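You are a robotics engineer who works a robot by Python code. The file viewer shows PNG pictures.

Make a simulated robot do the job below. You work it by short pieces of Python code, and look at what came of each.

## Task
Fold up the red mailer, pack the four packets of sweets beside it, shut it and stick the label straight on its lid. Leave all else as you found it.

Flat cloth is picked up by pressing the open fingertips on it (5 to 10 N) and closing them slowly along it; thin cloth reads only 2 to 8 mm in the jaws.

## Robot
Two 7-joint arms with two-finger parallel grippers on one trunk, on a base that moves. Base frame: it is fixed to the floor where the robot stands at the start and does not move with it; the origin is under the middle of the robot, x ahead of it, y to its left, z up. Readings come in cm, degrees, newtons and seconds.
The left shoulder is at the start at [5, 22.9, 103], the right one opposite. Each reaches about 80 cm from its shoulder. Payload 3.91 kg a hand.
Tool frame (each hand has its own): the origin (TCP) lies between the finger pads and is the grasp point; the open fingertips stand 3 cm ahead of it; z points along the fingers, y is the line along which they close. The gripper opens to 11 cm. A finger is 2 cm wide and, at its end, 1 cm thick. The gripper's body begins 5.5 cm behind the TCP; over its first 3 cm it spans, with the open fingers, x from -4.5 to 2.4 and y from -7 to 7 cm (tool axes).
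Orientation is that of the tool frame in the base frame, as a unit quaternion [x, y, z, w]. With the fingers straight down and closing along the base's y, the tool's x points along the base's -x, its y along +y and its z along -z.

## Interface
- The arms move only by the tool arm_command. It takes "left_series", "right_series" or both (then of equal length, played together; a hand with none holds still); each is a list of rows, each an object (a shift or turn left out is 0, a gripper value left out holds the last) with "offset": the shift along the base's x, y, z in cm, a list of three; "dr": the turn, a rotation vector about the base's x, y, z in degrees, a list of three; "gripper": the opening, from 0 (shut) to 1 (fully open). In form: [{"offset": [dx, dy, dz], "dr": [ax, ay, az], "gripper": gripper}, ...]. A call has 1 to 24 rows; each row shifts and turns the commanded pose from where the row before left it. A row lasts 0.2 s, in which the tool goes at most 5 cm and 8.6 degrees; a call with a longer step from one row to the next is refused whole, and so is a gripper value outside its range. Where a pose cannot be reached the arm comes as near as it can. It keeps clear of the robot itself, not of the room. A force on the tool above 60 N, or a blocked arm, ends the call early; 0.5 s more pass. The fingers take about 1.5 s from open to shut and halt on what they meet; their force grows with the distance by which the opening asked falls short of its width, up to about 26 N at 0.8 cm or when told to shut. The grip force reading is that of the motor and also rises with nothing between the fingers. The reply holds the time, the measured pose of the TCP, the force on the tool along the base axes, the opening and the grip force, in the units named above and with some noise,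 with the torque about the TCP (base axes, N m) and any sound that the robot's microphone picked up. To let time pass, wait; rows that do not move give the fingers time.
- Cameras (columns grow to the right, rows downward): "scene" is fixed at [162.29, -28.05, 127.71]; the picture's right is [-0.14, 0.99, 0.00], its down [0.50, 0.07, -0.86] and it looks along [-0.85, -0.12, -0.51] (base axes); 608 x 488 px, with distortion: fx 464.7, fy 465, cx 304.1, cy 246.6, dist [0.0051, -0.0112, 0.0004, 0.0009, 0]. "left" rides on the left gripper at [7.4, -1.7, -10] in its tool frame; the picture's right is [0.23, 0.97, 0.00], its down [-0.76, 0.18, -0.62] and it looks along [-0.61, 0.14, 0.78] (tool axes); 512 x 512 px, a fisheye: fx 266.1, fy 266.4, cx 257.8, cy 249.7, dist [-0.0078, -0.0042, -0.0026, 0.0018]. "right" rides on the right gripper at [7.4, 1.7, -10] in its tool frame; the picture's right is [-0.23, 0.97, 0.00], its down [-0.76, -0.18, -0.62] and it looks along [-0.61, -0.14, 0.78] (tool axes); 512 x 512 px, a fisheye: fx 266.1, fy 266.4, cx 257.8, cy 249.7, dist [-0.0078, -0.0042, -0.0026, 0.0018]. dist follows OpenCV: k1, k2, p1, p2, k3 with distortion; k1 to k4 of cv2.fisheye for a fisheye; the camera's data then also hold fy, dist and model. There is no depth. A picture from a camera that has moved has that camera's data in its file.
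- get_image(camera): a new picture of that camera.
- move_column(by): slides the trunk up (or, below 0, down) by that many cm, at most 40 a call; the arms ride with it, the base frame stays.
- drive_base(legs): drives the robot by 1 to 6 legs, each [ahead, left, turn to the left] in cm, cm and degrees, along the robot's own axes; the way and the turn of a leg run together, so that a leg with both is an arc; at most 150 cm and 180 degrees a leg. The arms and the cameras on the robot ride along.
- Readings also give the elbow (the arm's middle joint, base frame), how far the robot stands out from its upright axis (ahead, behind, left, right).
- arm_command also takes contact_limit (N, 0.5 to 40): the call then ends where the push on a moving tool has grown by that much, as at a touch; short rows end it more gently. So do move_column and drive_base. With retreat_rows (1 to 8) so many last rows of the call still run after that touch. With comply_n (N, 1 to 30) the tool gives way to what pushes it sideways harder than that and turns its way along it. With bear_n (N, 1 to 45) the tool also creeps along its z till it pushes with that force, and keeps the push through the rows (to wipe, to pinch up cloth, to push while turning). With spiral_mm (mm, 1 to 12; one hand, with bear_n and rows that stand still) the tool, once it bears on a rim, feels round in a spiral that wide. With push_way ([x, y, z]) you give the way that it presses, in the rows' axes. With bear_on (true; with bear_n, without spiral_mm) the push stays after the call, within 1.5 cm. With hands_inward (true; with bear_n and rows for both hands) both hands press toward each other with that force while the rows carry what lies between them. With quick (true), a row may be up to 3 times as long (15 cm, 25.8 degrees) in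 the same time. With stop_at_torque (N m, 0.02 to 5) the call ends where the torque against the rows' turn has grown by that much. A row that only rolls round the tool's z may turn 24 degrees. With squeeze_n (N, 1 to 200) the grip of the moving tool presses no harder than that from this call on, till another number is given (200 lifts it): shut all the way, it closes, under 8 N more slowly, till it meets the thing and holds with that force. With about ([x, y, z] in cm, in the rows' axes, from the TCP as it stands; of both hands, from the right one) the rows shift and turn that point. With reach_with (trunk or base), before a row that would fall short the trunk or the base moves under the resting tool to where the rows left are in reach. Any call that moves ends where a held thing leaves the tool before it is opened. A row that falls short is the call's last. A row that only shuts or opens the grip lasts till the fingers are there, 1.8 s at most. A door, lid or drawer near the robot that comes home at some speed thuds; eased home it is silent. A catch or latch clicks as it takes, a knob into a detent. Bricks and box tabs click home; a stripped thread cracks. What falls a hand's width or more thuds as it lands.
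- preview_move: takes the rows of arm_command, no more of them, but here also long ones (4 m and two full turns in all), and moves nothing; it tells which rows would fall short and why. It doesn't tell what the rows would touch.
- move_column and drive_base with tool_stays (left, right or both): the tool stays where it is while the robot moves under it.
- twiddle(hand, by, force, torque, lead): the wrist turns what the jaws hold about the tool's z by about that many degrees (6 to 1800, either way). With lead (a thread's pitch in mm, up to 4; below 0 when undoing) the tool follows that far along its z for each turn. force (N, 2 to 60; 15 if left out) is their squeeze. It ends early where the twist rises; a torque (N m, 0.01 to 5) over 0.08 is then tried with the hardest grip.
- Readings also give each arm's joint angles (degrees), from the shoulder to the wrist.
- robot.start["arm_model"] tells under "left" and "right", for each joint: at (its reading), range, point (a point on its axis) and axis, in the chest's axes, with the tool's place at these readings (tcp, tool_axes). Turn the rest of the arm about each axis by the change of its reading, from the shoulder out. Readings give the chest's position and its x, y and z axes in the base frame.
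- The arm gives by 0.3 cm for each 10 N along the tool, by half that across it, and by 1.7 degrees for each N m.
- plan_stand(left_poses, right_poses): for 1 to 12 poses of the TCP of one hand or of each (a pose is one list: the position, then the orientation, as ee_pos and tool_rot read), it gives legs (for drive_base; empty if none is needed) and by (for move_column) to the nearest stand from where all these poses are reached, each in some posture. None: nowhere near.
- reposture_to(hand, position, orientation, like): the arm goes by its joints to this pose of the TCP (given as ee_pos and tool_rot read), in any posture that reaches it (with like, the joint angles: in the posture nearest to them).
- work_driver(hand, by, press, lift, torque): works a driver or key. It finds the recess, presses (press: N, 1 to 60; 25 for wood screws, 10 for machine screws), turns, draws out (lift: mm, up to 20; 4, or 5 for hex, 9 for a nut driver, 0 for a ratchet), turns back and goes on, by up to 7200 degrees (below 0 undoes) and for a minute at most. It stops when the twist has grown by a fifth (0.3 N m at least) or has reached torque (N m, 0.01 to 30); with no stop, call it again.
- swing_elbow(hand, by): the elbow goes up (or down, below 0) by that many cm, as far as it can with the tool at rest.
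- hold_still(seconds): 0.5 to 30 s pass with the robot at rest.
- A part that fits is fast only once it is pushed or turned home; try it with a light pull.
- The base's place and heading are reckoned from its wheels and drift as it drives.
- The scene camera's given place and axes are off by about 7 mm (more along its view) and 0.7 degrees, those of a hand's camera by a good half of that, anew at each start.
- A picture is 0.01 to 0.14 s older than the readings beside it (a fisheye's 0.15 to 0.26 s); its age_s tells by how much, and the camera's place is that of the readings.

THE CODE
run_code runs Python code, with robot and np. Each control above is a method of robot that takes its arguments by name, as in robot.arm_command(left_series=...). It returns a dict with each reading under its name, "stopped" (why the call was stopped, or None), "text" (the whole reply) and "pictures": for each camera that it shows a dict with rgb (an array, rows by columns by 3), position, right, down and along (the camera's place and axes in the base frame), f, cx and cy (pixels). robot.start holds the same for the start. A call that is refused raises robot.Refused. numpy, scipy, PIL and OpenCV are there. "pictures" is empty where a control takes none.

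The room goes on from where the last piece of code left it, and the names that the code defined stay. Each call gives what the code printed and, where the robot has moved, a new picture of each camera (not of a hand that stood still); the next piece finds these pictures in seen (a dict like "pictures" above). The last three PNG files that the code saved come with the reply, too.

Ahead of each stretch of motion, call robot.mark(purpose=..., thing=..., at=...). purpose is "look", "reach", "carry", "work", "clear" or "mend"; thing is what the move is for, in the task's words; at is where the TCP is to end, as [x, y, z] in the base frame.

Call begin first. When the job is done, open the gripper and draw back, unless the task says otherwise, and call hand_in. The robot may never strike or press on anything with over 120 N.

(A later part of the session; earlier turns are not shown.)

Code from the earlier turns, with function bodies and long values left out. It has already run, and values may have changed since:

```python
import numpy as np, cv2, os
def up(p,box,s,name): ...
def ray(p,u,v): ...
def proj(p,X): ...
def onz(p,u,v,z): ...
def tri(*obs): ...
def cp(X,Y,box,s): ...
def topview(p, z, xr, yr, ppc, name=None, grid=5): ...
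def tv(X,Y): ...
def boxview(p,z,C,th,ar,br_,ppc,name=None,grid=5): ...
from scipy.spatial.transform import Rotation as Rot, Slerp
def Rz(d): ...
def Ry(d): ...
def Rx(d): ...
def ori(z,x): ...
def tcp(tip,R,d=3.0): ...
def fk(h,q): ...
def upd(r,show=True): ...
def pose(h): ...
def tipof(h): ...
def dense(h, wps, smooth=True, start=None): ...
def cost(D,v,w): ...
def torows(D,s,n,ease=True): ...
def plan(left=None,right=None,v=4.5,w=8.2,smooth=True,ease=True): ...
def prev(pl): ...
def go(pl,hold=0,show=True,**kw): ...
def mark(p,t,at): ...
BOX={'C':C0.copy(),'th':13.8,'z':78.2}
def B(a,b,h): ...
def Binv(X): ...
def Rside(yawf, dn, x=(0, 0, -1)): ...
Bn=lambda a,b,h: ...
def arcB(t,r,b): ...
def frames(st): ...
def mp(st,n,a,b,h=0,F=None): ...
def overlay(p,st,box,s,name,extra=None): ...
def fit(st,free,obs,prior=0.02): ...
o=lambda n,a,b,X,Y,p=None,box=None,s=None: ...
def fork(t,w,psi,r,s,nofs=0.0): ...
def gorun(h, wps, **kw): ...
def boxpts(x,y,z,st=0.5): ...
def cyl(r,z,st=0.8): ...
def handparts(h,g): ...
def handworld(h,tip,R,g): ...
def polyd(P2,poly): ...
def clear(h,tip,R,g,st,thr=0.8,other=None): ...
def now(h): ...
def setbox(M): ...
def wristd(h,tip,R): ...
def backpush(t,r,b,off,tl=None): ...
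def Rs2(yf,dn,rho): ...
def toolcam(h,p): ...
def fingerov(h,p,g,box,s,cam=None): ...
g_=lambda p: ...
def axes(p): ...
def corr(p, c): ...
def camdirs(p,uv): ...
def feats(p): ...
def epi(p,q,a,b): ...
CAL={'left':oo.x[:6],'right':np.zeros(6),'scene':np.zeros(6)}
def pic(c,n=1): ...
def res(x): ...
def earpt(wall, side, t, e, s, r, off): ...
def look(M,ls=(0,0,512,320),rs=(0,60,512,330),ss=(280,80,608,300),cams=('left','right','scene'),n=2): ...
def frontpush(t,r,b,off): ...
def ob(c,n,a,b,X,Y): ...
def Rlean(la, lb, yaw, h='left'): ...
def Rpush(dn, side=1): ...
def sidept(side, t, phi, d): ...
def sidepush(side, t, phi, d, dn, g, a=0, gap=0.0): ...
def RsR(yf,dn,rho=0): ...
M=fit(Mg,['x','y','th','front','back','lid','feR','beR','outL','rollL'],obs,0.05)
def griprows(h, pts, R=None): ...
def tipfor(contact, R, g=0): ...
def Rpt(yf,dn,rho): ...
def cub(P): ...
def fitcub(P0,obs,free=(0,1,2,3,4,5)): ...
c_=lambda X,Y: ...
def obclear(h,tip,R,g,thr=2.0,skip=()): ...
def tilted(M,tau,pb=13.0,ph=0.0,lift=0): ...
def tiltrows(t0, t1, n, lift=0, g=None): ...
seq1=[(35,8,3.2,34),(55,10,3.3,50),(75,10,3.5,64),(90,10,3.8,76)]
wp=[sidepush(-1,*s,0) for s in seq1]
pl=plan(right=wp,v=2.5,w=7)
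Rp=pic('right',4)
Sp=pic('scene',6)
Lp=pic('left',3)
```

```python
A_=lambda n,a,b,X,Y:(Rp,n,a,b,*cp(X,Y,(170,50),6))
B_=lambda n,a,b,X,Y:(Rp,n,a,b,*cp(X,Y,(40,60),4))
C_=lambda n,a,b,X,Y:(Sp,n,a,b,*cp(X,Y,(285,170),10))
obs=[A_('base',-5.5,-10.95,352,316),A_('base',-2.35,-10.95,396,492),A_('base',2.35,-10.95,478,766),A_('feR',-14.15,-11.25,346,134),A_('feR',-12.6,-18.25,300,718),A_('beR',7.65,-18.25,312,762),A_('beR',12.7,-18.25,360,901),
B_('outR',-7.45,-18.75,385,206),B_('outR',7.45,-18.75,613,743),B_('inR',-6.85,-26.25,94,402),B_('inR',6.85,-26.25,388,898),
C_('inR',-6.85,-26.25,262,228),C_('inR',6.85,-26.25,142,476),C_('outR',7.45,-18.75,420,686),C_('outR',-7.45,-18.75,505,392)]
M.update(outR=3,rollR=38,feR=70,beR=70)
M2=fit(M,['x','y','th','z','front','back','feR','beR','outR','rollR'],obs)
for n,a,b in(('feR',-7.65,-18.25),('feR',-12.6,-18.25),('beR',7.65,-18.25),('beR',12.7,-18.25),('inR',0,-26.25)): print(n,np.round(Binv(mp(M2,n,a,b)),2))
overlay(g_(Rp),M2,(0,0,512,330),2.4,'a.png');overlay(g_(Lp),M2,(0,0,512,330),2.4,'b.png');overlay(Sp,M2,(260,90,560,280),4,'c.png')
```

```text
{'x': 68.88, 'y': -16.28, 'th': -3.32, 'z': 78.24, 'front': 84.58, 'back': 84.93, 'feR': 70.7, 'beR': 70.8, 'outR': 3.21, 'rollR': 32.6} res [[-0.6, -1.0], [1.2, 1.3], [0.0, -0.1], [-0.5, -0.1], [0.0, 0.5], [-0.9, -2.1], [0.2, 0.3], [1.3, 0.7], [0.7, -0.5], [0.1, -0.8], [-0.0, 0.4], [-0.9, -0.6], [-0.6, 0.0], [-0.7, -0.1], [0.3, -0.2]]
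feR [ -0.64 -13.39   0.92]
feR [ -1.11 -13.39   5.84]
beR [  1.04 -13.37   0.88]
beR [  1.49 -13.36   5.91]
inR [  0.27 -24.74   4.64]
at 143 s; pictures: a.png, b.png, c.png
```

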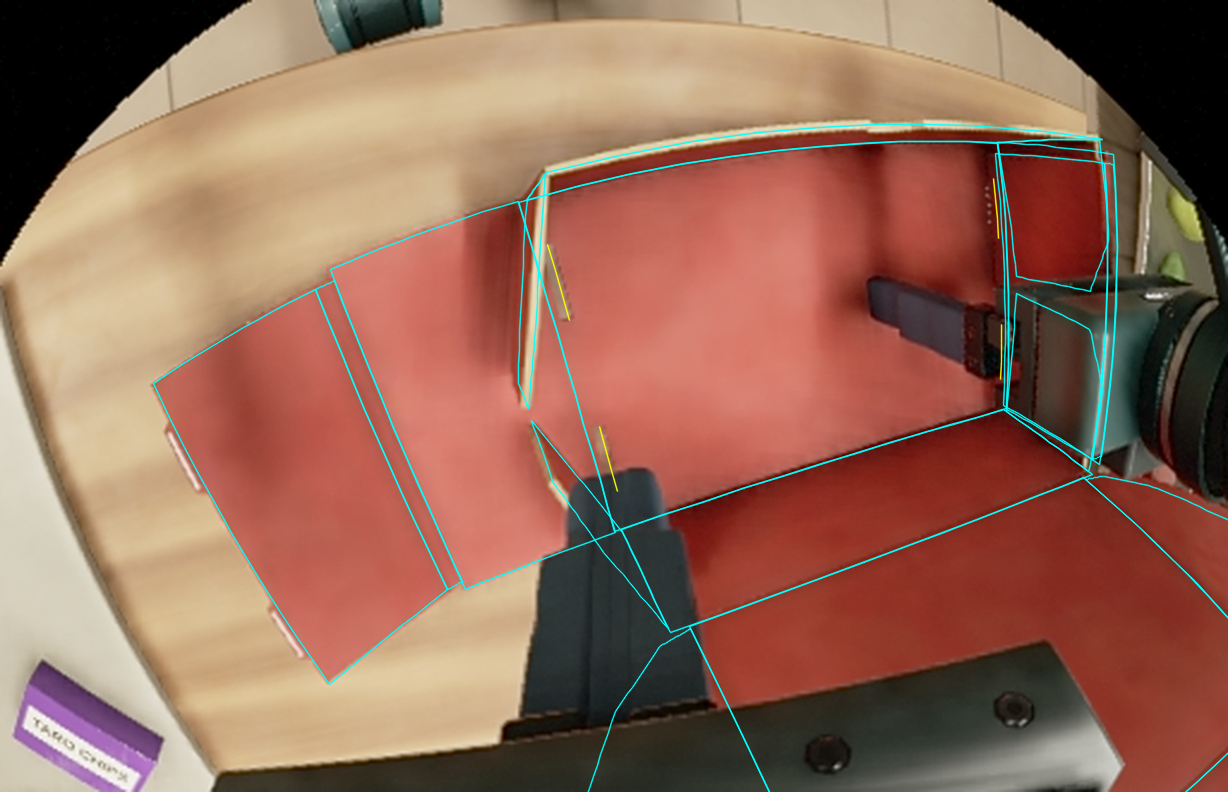

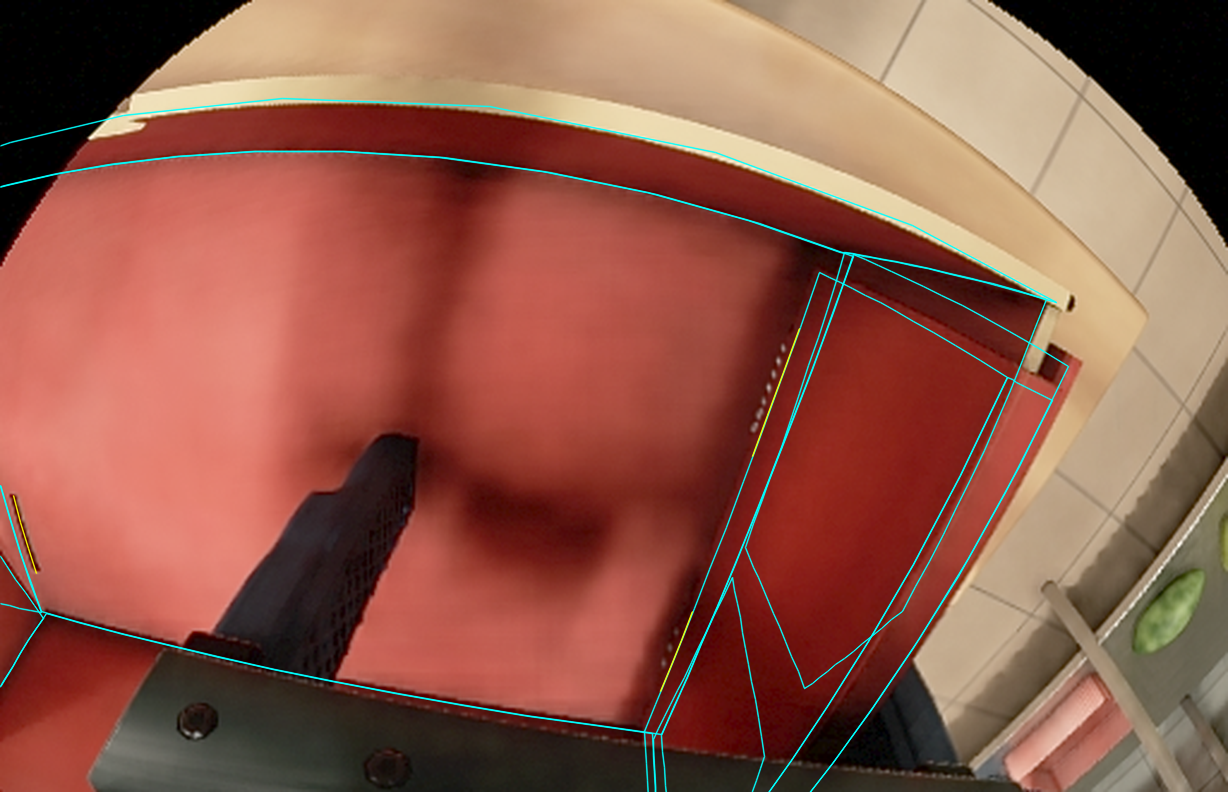

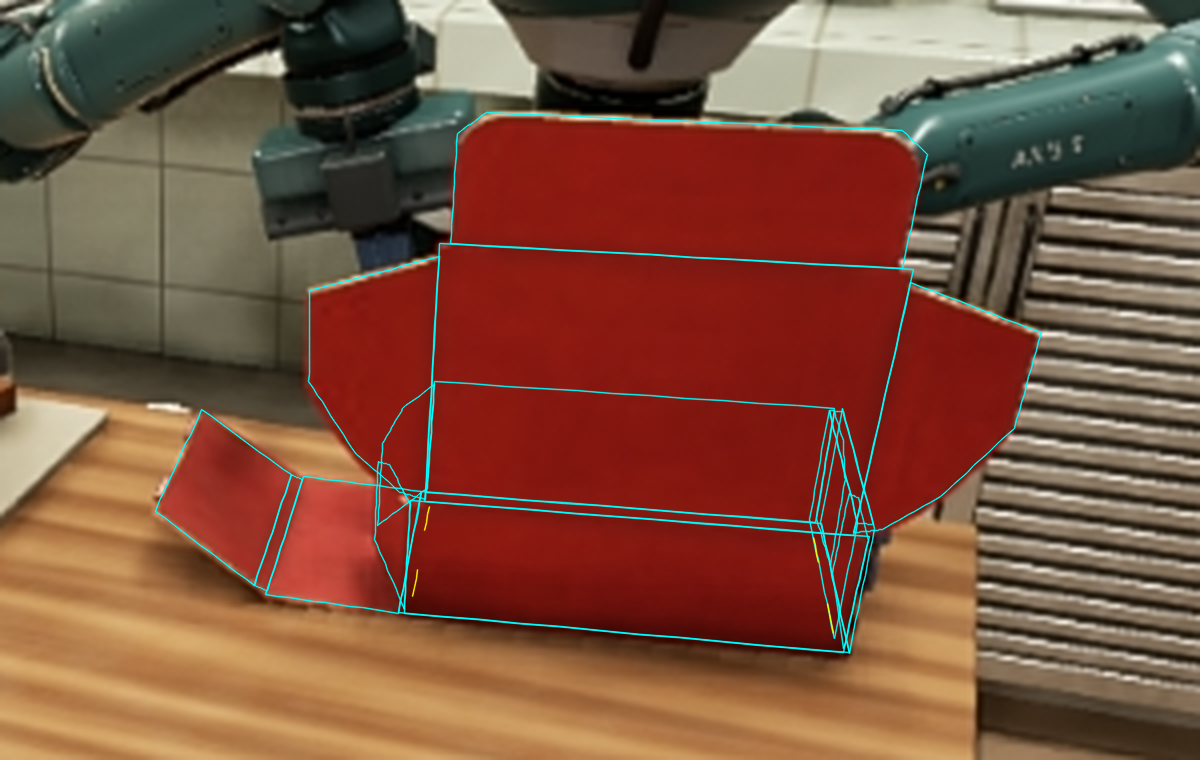

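```python
M.update(M2);M.update(x=68.83,y=-16.38,z=78.22,th=-3.4,outL=87);setbox(M)
Re=Rlean(-12,-12,0)
def earang(tip,R,wall,h='right'):
    W=handworld(h,tip,R,0);P=np.concatenate([W['f+'],W['f-']]);F=frames(M);n='back' if wall>0 else 'front'
    Rm,t=F[n];Q=(P-t)@Rm;r=np.abs(Q[:,0])-7.4;y=-(Q[:,1]+11.25);z=Q[:,2]
    s=np.hypot(y,z);k=(s<7)&(r<np.interp(s,[0,4.45,7],[6.75,6.55,5.2]))
    return (np.degrees(np.arctan2(z,y))+np.degrees(np.arcsin(0.3/s)))[k].max() if k.any() else np.nan
def eartip(wall,e,s=5.0,h=4.3):
    t=M['back' if wall>0 else 'front']
    def T(o):
        p=earpt(wall,-1,t,e,s,h,o);p[2]=BOX['z']+h;return p
    from scipy.optimize import brentq
    return T(brentq(lambda o:earang(T(o),Re,wall)-e,0.5,2.6))
for wall in(-1,1):
    for e in(71,90,115,140,163):
        T=eartip(wall,e);st=dict(M);st['beR' if wall>0 else 'feR']=e
        print(wall,e,np.round(Binv(T),2),clear('right',T,Re,0,st,thr=1.2,other=now('left')))
arc=[(eartip(-1,e),Re) for e in(75,95,118,140)]
wp=[(B(-2.3,-14.9,8.6),Slerp([0,1],Rot.concatenate([pose('right')[1],Re]))(0.8)),(B(-2.4,-15.2,5.0),Re)]+arc
pl=plan(right=wp,v=3.0);prev(pl)
```

```text
-1 71 [ -3.58 -14.29   4.3 ] ['f+/feR 0.0', 'f-/feR 0.9']
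-1 90 [ -2.83 -12.57   4.3 ] ['f+/feR 0.0', 'f-/feR 1.0']
-1 115 [ -2.61 -10.62   4.3 ] ['f+/feR 0.0', 'f-/feR 0.9']
-1 140 [-3.32 -8.51  4.3 ] ['f+/feR 0.0', 'f-/feR 0.6']
-1 163 [-4.84 -6.93  4.3 ] ['f+/feR 0.0', 'f-/feR 0.2']
1 71 [  3.58 -14.35   4.3 ] ['f+/beR 0.0', 'f-/beR 0.9']
1 90 [  2.8  -12.57   4.3 ] ['f+/beR 0.0', 'f-/beR 1.0']
1 115 [  2.62 -10.54   4.3 ] ['f+/beR 0.0', 'f-/beR 0.9']
1 140 [ 3.35 -8.46  4.3 ] ['f+/beR 0.0', 'f-/beR 0.6']
1 163 [ 4.95 -6.89  4.3 ] ['f+/beR 0.0', 'f-/beR 0.3']
rows 7 | every row is in reach
at 143 s; pictures: scene
```

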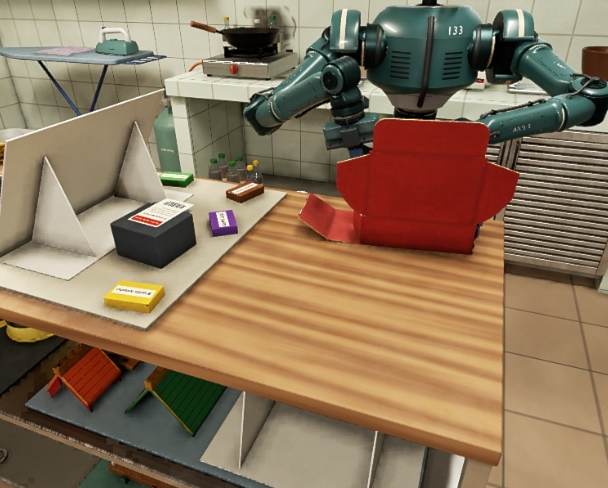

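```python
wp=[(B(-2.6,-14.9,8.6),Slerp([0,1],Rot.concatenate([pose('right')[1],Re]))(0.8)),(B(-3.0,-15.0,5.0),Re)]+[(eartip(-1,e),Re) for e in(80,97,118,140)]
mark('mend','crease the front right ear of the red mailer further in',tcp(eartip(-1,163),Re))
r=go(plan(right=wp,v=3.0))
if not r['stopped']:
    r=go(plan(right=[(eartip(-1,e),Re) for e in(152,164)],v=0.8,ease=False),contact_limit=5)
    Pm=pic('right',1);tm=tipof('right');print('ear angle',earang(tm,pose('right')[1],-1))
    wp=[(eartip(-1,e),Re) for e in(140,115,90)]+[(B(-1.6,-14.6,4.3),Re),(B(1.0,-15.1,4.3),Re),(B(3.0,-14.8,4.3),Re)]
    mark('mend','crease the back right ear of the red mailer further in',tcp(wp[-1][0],Re))
    r=go(plan(right=wp,v=3.0))
    st=dict(M);st['feR']=163;overlay(g_(Pm),st,(100,0,412,260),3.5,'a.png')
    M['feR']=88;Rp=pic('right',3);overlay(g_(Rp),M,(100,0,412,260),3.5,'b.png')
```

```text
t 145.3 stopped: None
  left tip [69.18 -8.34 78.31] z [ 0.01  0.02 -1.  ] x [-1.    0.06 -0.01] F [-0.6, 0.1, 13.1] T [-0.59, 0.07, -0.06] op 8.91 gf 0.1 q [77, 21, -91, 86, 77, -84, 62]
  right tip [ 65.21 -24.66  82.26] z [ 0.21  0.2  -0.96] x [-0.98  0.1  -0.2 ] F [0.2, -1.0, 0.3] T [-0.05, -0.03, 0.0] op 0.02 gf 20.2 q [49, 36, -57, 115, -124, 92, -112]
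  > left_still pressing with: 14
  > right joints allow a turn about the tool's z of: [310.0, -70.0]
t 146.7 stopped: None
  left tip [69.17 -8.34 78.31] z [ 0.01  0.02 -1.  ] x [-1.    0.06 -0.01] F [-0.4, 0.7, 13.3] T [-0.6, 0.07, -0.03] op 8.91 gf 0.0 q [77, 21, -91, 86, 77, -84, 62]
  right tip [ 63.47 -22.78  82.73] z [ 0.22  0.19 -0.96] x [-0.97  0.1  -0.2 ] F [1.1, -0.6, 0.0] T [0.0, 0.0, 0.01] op 0.02 gf 20.2 q [50, 34, -59, 118, -126, 94, -107]
  > left_still pressing with: 14
  > right joints allow a turn about the tool's z of: [300.0, -70.0]
ear angle 164.74656504865493
t 148.4 stopped: None
  left tip [69.18 -8.34 78.29] z [ 0.01  0.02 -1.  ] x [-1.    0.06 -0.01] F [-2.3, 1.7, 14.2] T [-0.66, 0.13, -0.03] op 8.9 gf 0.0 q [77, 21, -91, 85, 77, -84, 62]
  right tip [ 70.85 -31.52  82.58] z [ 0.21  0.19 -0.96] x [-0.98  0.11 -0.19] F [0.7, 0.0, -0.4] T [0.01, 0.0, 0.03] op 0.02 gf 20.5 q [51, 42, -53, 104, -118, 88, -126]
  > left_still pressing with: 14
  > right joints allow a turn about the tool's z of: [320.0, -50.0]
at 148 s; pictures: scene, right, a.png, b.png
```

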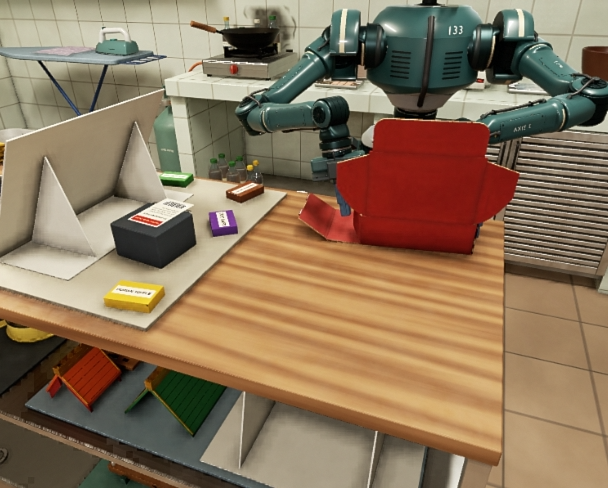

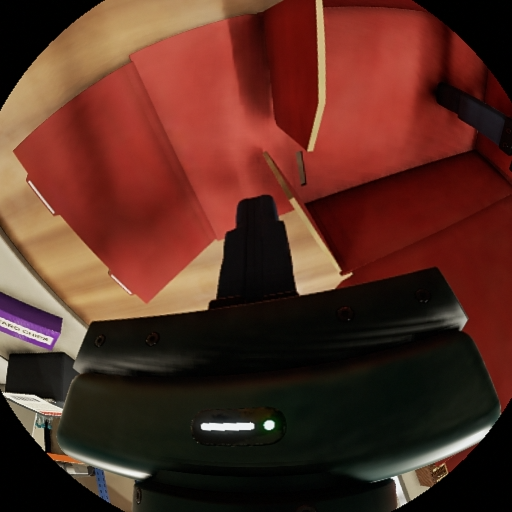

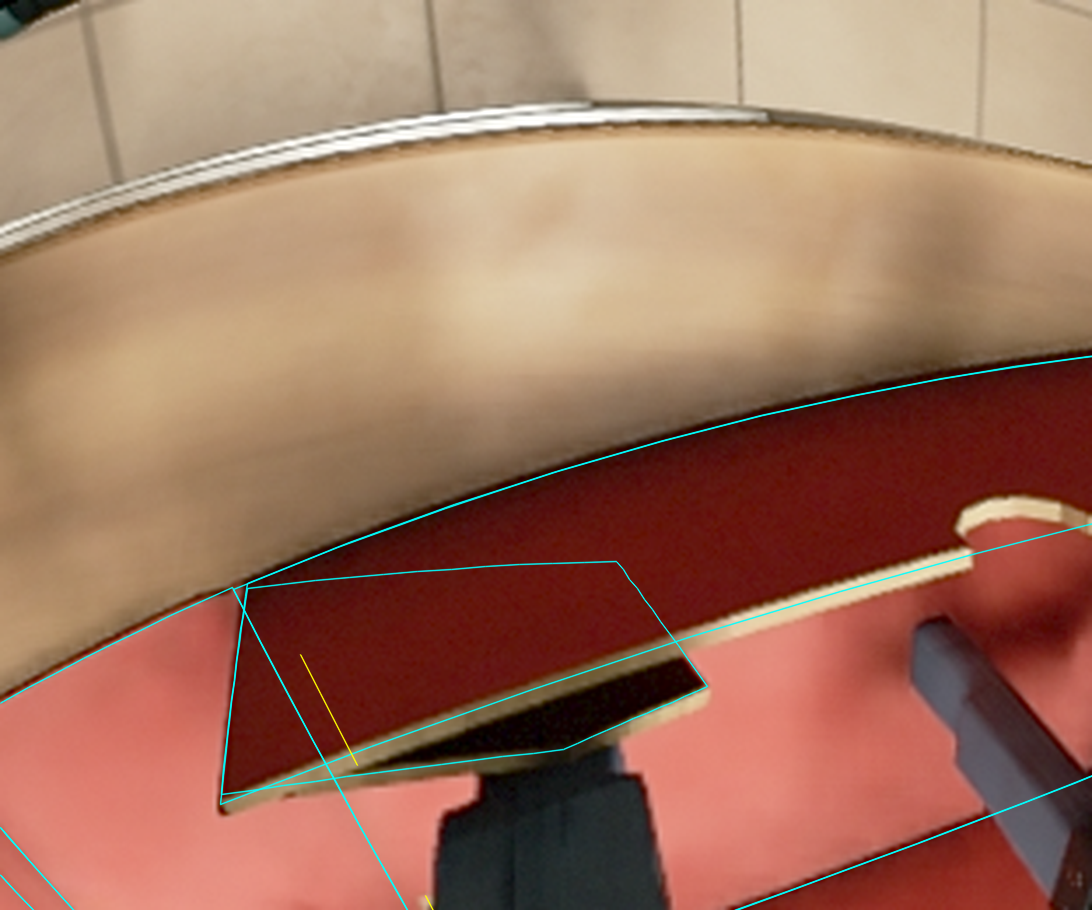

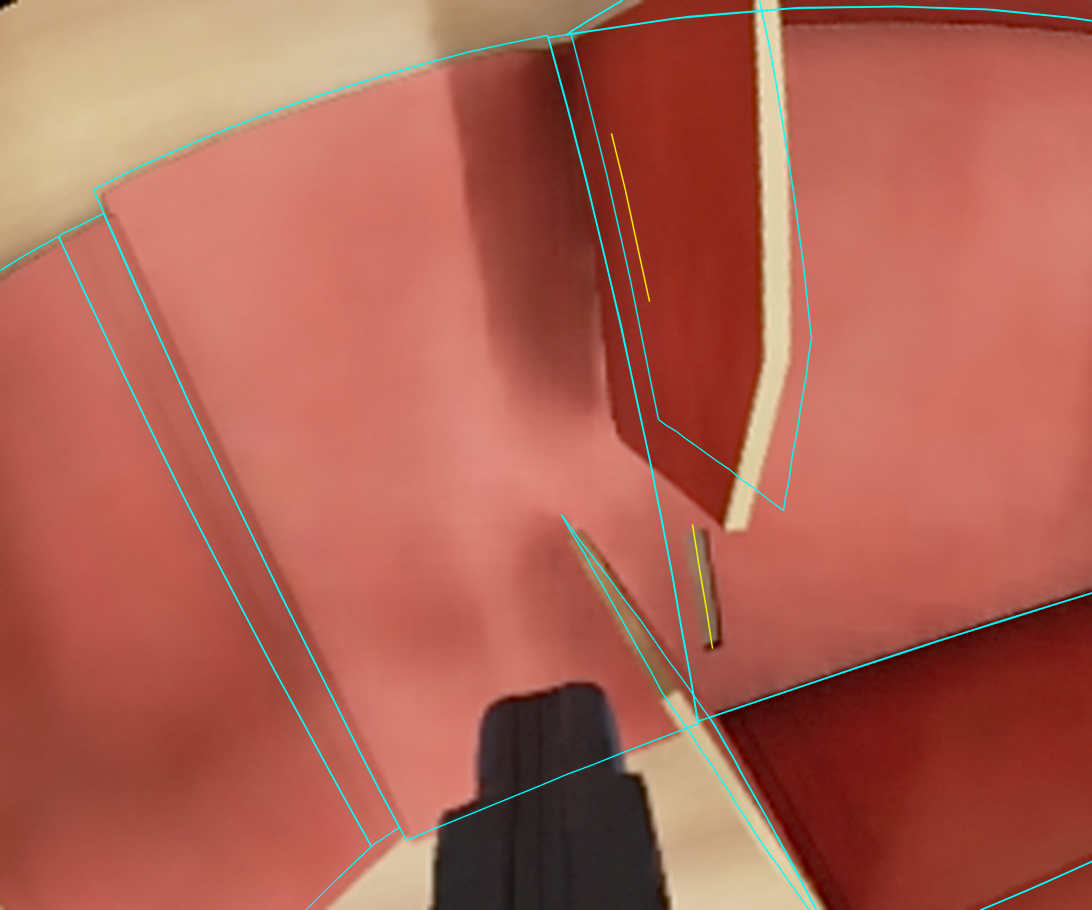

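```python
mark('mend','crease the back right ear of the red mailer further in',tcp(eartip(1,169),Re))
wp=[(eartip(1,e),Re) for e in(80,97,118,140,156,170)]
r=go(plan(right=wp,v=2.8))
print('ear angle',earang(tipof('right'),pose('right')[1],1))
M.update(feR=82.5,beR=86)
Rs_=Rpush(36,-1);sl=Slerp([0,1],Rot.concatenate([Re,Rs_]))
wp=[(eartip(1,e),Re) for e in(140,112)]+[(B(2.4,-13.2,4.8),Re),(B(1.3,-19.5,7.2),sl(0.35)),(B(0.3,-26.3,7.0),sl(0.8)),(B(0,-27.3,4.4),Rs_),(B(0,-25.2,2.7),Rs_),(B(0,-23.0,1.55),Rs_)]
D=dense('right',wp)
for i in list(range(150,600,30))+[599]:
    T=D[0][i]+D[1][i].apply([0,0,3]);print(i,np.round(Binv(T),1),clear('right',T,D[1][i],0,M,thr=1.0,other=now('left')),obclear('right',T,D[1][i],0,2))
pl=plan(right=wp,v=3.5);prev(pl)
```

```text
t 150.0 stopped: None
  left tip [69.19 -8.35 78.29] z [ 0.01  0.02 -1.  ] x [-1.    0.06 -0.01] F [-1.5, 0.6, 14.0] T [-0.63, 0.12, -0.08] op 8.91 gf 0.1 q [77, 21, -91, 85, 77, -84, 62]
  right tip [ 74.07 -23.27  82.33] z [ 0.22  0.19 -0.96] x [-0.97  0.1  -0.2 ] F [-0.6, -0.9, -0.5] T [-0.02, 0.03, 0.0] op 0.02 gf 20.1 q [56, 27, -57, 93, -124, 89, -122]
  > left_still pressing with: 14
  > right joints allow a turn about the tool's z of: [320.0, -50.0]
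ear angle 170.68973971459377
150 [  2.2 -14.5   5.2] [] []
180 [  2.  -15.9   5.9] [] []
210 [  1.7 -17.3   6.6] [] []
240 [  1.5 -18.5   7.1] [] []
270 [  1.3 -19.8   7.2] [] []
300 [  1.1 -21.2   7.2] [] []
330 [  0.9 -22.5   7.2] [] []
360 [  0.7 -23.8   7.1] [] []
390 [  0.5 -25.    7.1] [] []
420 [  0.4 -25.9   7. ] [] []
450 [  0.2 -26.5   6.9] [] []
480 [  0.1 -27.    5.9] [] []
510 [  0.  -27.3   4.6] [] []
540 [  0.  -26.4   3.4] ['f+/inR 0.7'] []
570 [  0.  -24.6   2.4] ['f+/inR 0.4'] []
599 [ -0.  -23.    1.5] ['f+/inR 0.0', 'f-/table 1.0'] []
rows 11 | every row is in reach
at 150 s; pictures: scene, right
```

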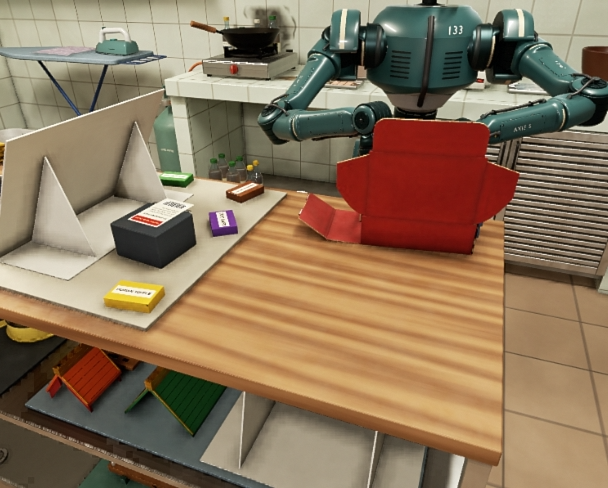

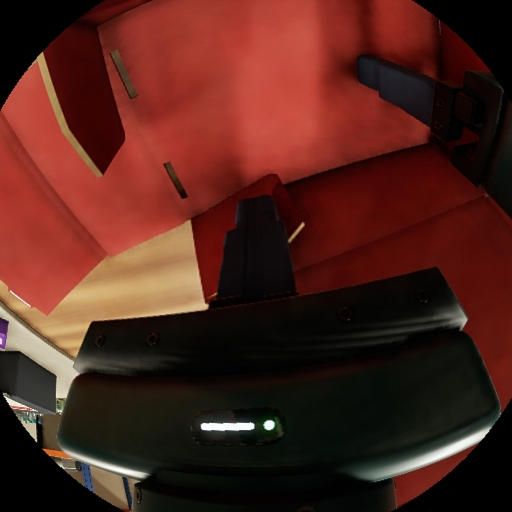

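```python
wp=[(eartip(1,e),Re) for e in(140,112)]+[(B(2.4,-13.2,4.8),Re),(B(1.3,-19.5,7.2),sl(0.35)),(B(0.3,-26.6,7.0),sl(0.8)),(B(0,-27.9,4.0),Rs_),(B(0,-25.6,2.2),Rs_),(B(0,-23.0,1.4),Rs_)]
mark('mend','right side wall of the red mailer',tcp(wp[-1][0],Rs_))
r=go(plan(right=wp,v=3.2))
Rp=pic('right',2);overlay(g_(Rp),M,(100,0,512,300),2.8,'a.png')
seq=[(12,40,2.8,38),(30,44,2.7,44),(46,46,2.7,52),(62,48,2.7,61)]
wp=[sidepush(-1,*s,0) for s in seq]
for w,s in zip(wp,seq): print(np.round(Binv(w[0]),1))
if not r['stopped'] and np.linalg.norm(r['right_force'])<3:
    mark('work','fold up the right side wall of the red mailer',tcp(wp[-1][0],wp[-1][1]))
    r=go(plan(right=wp,v=2.0,w=6),hold=0)
    M.update(outR=62,rollR=48)
    V=look(M,ss=(260,90,560,280),rs=(0,0,512,330),cams=('right','scene'))
```

```text
t 152.8 stopped: None
  left tip [69.19 -8.36 78.29] z [ 0.01  0.02 -1.  ] x [-1.    0.06 -0.01] F [-1.5, 2.0, 14.9] T [-0.68, 0.15, -0.05] op 8.9 gf 0.1 q [77, 21, -91, 85, 77, -84, 62]
  right tip [ 67.42 -39.27  79.5 ] z [ 0.04  0.81 -0.59] x [-1.    0.05 -0.  ] F [0.2, 0.2, 0.2] T [0.01, 0.04, 0.01] op 0.02 gf 20.6 q [21, 42, -13, 83, -83, 88, -170]
  > left_still pressing with: 14
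  > right joints allow a turn about the tool's z of: [350.0, 0.0]
[  0.  -21.8   3.1]
[ -0. -20.   6.]
[  0.  -17.8   8. ]
[ -0.  -15.2   9.3]
t 155.5 stopped: None
  left tip [69.19 -8.35 78.29] z [ 0.01  0.02 -1.  ] x [-1.    0.06 -0.01] F [-2.6, 1.4, 13.9] T [-0.67, 0.13, -0.05] op 8.9 gf 0.2 q [77, 21, -91, 85, 77, -84, 62]
  right tip [ 67.91 -31.66  87.66] z [ 0.04  0.48 -0.87] x [-1.    0.07 -0.01] F [0.7, -2.5, 0.0] T [0.0, 0.0, -0.03] op 0.02 gf 20.3 q [42, 40, -30, 102, -101, 97, -135]
  > left_still pressing with: 14
  > right joints allow a turn about the tool's z of: [310.0, -30.0]
at 156 s; pictures: scene, right, a.png, b.png, c.png
```

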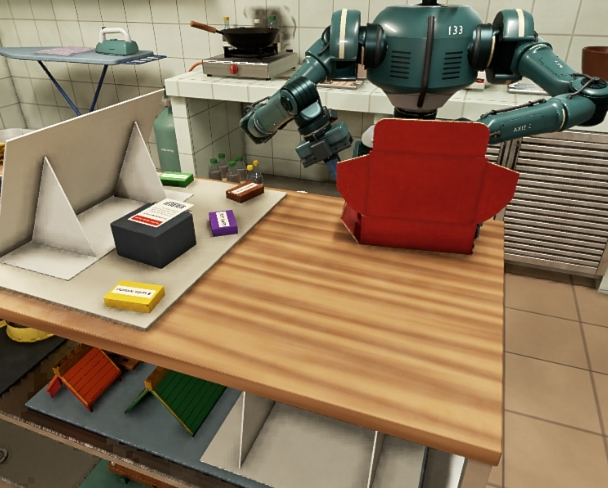

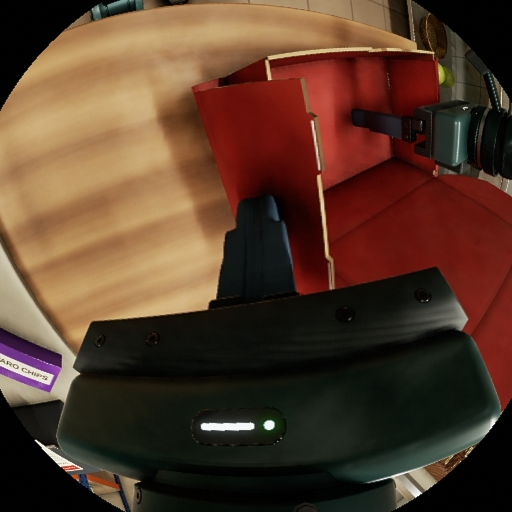

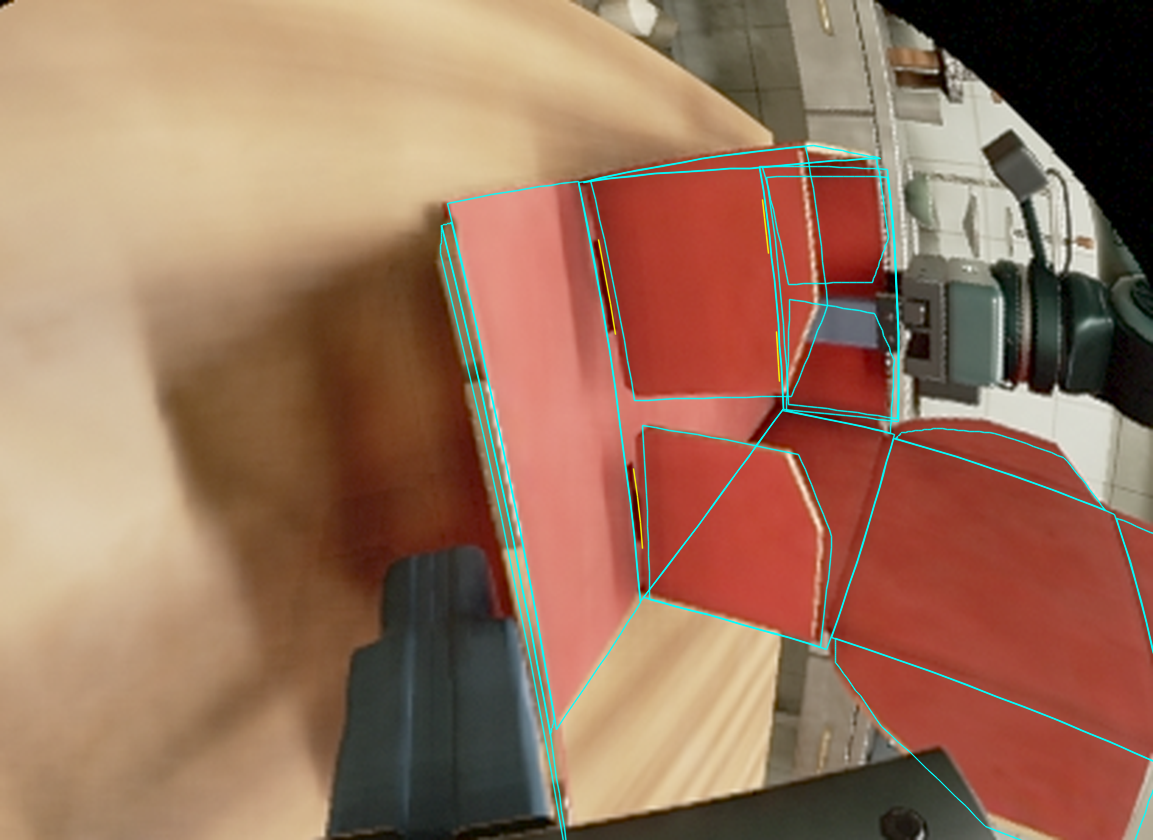

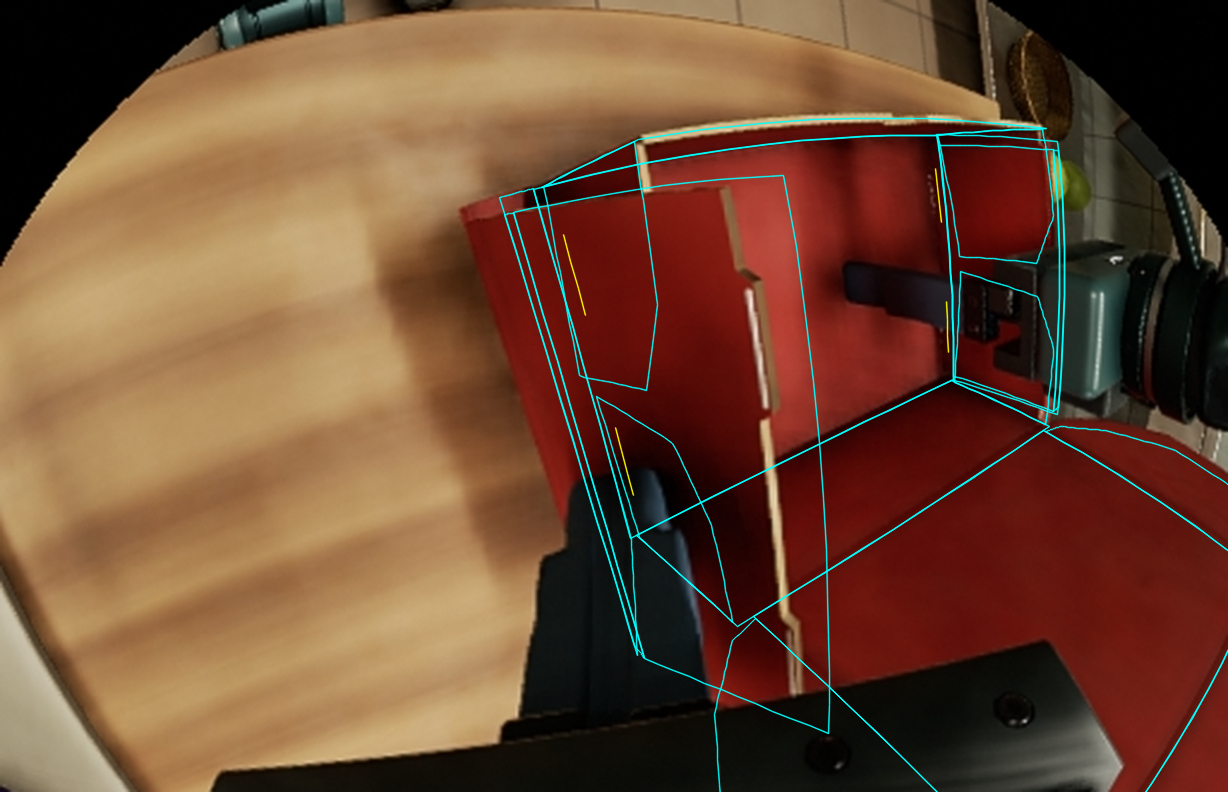

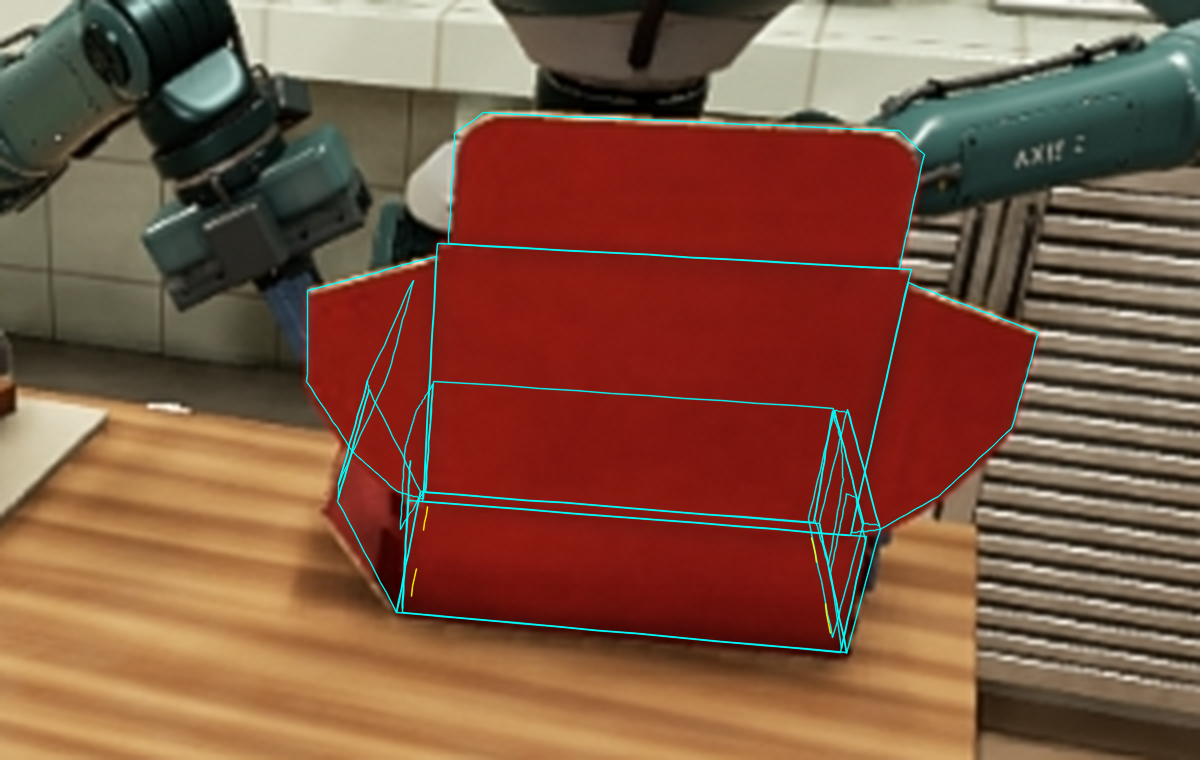

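```python
obs=[ob('right','outR',-7.45,-18.75,472,208),ob('right','inR',-6.85,-26.25,731,187),ob('scene','outR',7.45,-18.75,327,511)]
M2=fit(M,['outR','rollR'],obs)
def contact(st,h='right'):
    _,T,R,g=now(h);W=handworld(h,T,R,g);P=np.concatenate([W['f+'],W['f-']]);Rm,t=frames(st)['inR'];Q=(P-t)@Rm;k=(Q[:,1]>-26.3)&(Q[:,1]<-19.5);Q=Q[k];i=Q[:,2].argmax();print('d',-Q[i,1]-19.5,'gap',-Q[i,2]-0.3)
contact(M2)
Lp=pic('left',2);Rp=pic('right',3);overlay(g_(Rp),M2,(150,20,400,310),4,'a.png');up(g_(Lp),(0,20,160,300),4,'b.png')
```

```text
{'outR': 56.44, 'rollR': 51.59} res [[-0.1, -0.9], [-0.2, -2.1], [-0.3, -1.3]]
d 3.3957138913879135 gap -0.4698093108476685
at 156 s; pictures: a.png, b.png
```

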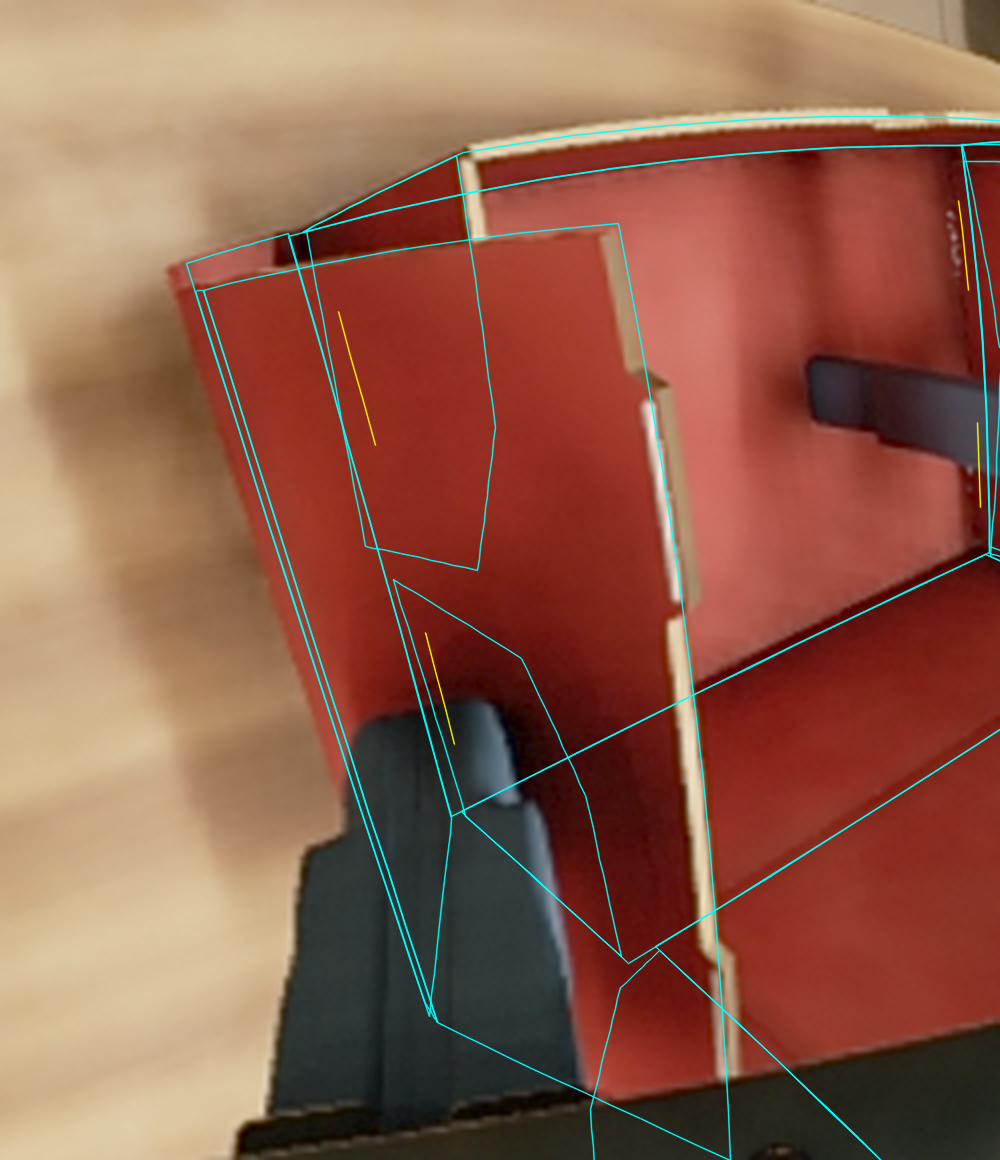

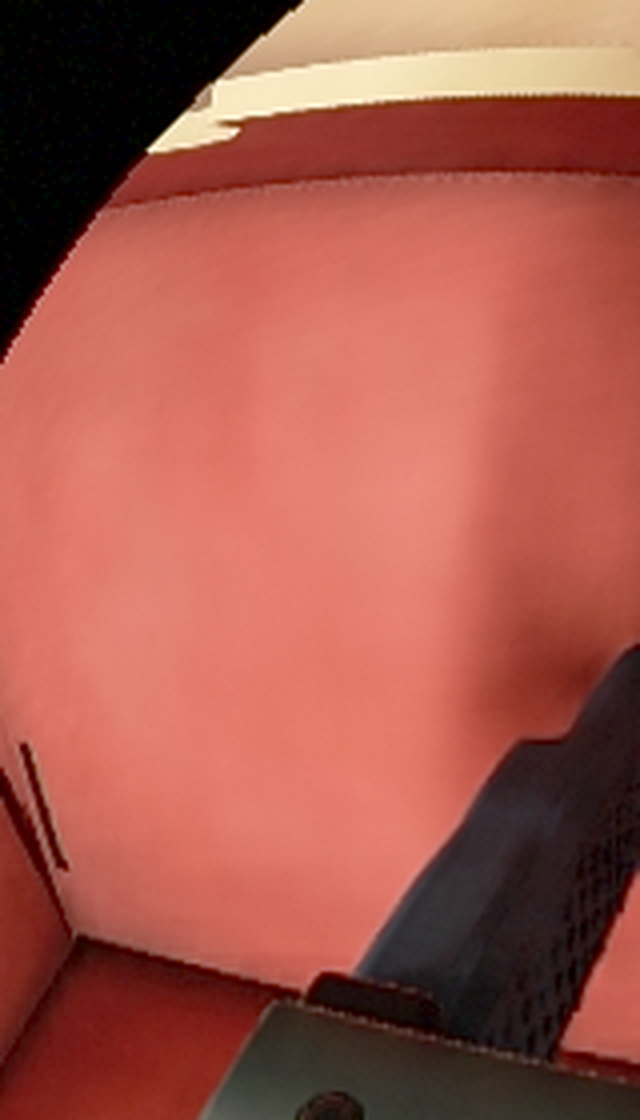

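```python
seq=[(73,52,3.3,68,0),(89,54,3.4,77,0),(92,68,3.9,84,2.0),(91,88,4.2,88,4.8)]
wp=[sidepush(-1,*s) for s in seq]
for w,s in zip(wp,seq):
    st=dict(M);st.update(outR=s[0],rollR=s[1],feR=89,beR=89);print(np.round(Binv(w[0]),2),clear('right',*w,st,thr=1.0,other=now('left')))
Rv=Rpush(90,-1)
wp2=[(B(0,-9.9,6.0),Rv,5.0),(B(0,-9.75,3.5),Rv,5.0)]
print(clear('right',*wp2[-1],M,thr=1.0,other=now('left')))
mark('work','roll the right side wall of the red mailer over the ears',tcp(wp2[-1][0],Rv))
pl=plan(right=wp,v=1.6,w=6)
r=go(pl,hold=1,squeeze_n=200)
M.update(outR=91,rollR=88,feR=89,beR=89)
V=look(M,ss=(260,90,560,280),rs=(0,0,512,330),cams=('right','scene'))
```

```text
[ -0.   -12.82  10.13] ['f+/inR 0.0', 'f-/inR 0.5']
[ 0.   -9.79  9.93] ['f+/inR 0.0', 'f-/inR 0.4']
[-0.   -9.28  9.21] ['f+/inR 0.0', 'f-/inR 0.7']
[-0.   -9.1   8.02] ['f+/inR 0.0', 'f-/outR 0.7', 'f-/stripR 0.3', 'f-/inR 0.6']
['f-/feR 0.0', 'f-/beR 0.2', 'f-/outR 0.1', 'f-/inR 0.0', 'body/inR 0.0']
t 157.5 stopped: None
  left tip [69.19 -8.36 78.3 ] z [ 0.01  0.02 -1.  ] x [-1.    0.06 -0.01] F [-0.1, 1.7, 13.2] T [-0.64, 0.08, -0.05] op 8.9 gf 0.0 q [76, 21, -91, 85, 77, -84, 62]
  right tip [ 68.36 -25.32  86.31] z [-0.01  0.04 -1.  ] x [-1.    0.06  0.01] F [-0.7, -1.0, 1.6] T [0.03, 0.02, 0.02] op 4.84 gf 0.1 q [68, 29, -66, 96, -107, 102, -116]
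  > left_still pressing with: 14
  > right joints allow a turn about the tool's z of: [290.0, -50.0]
at 158 s; pictures: scene, right, b.png, c.png
```

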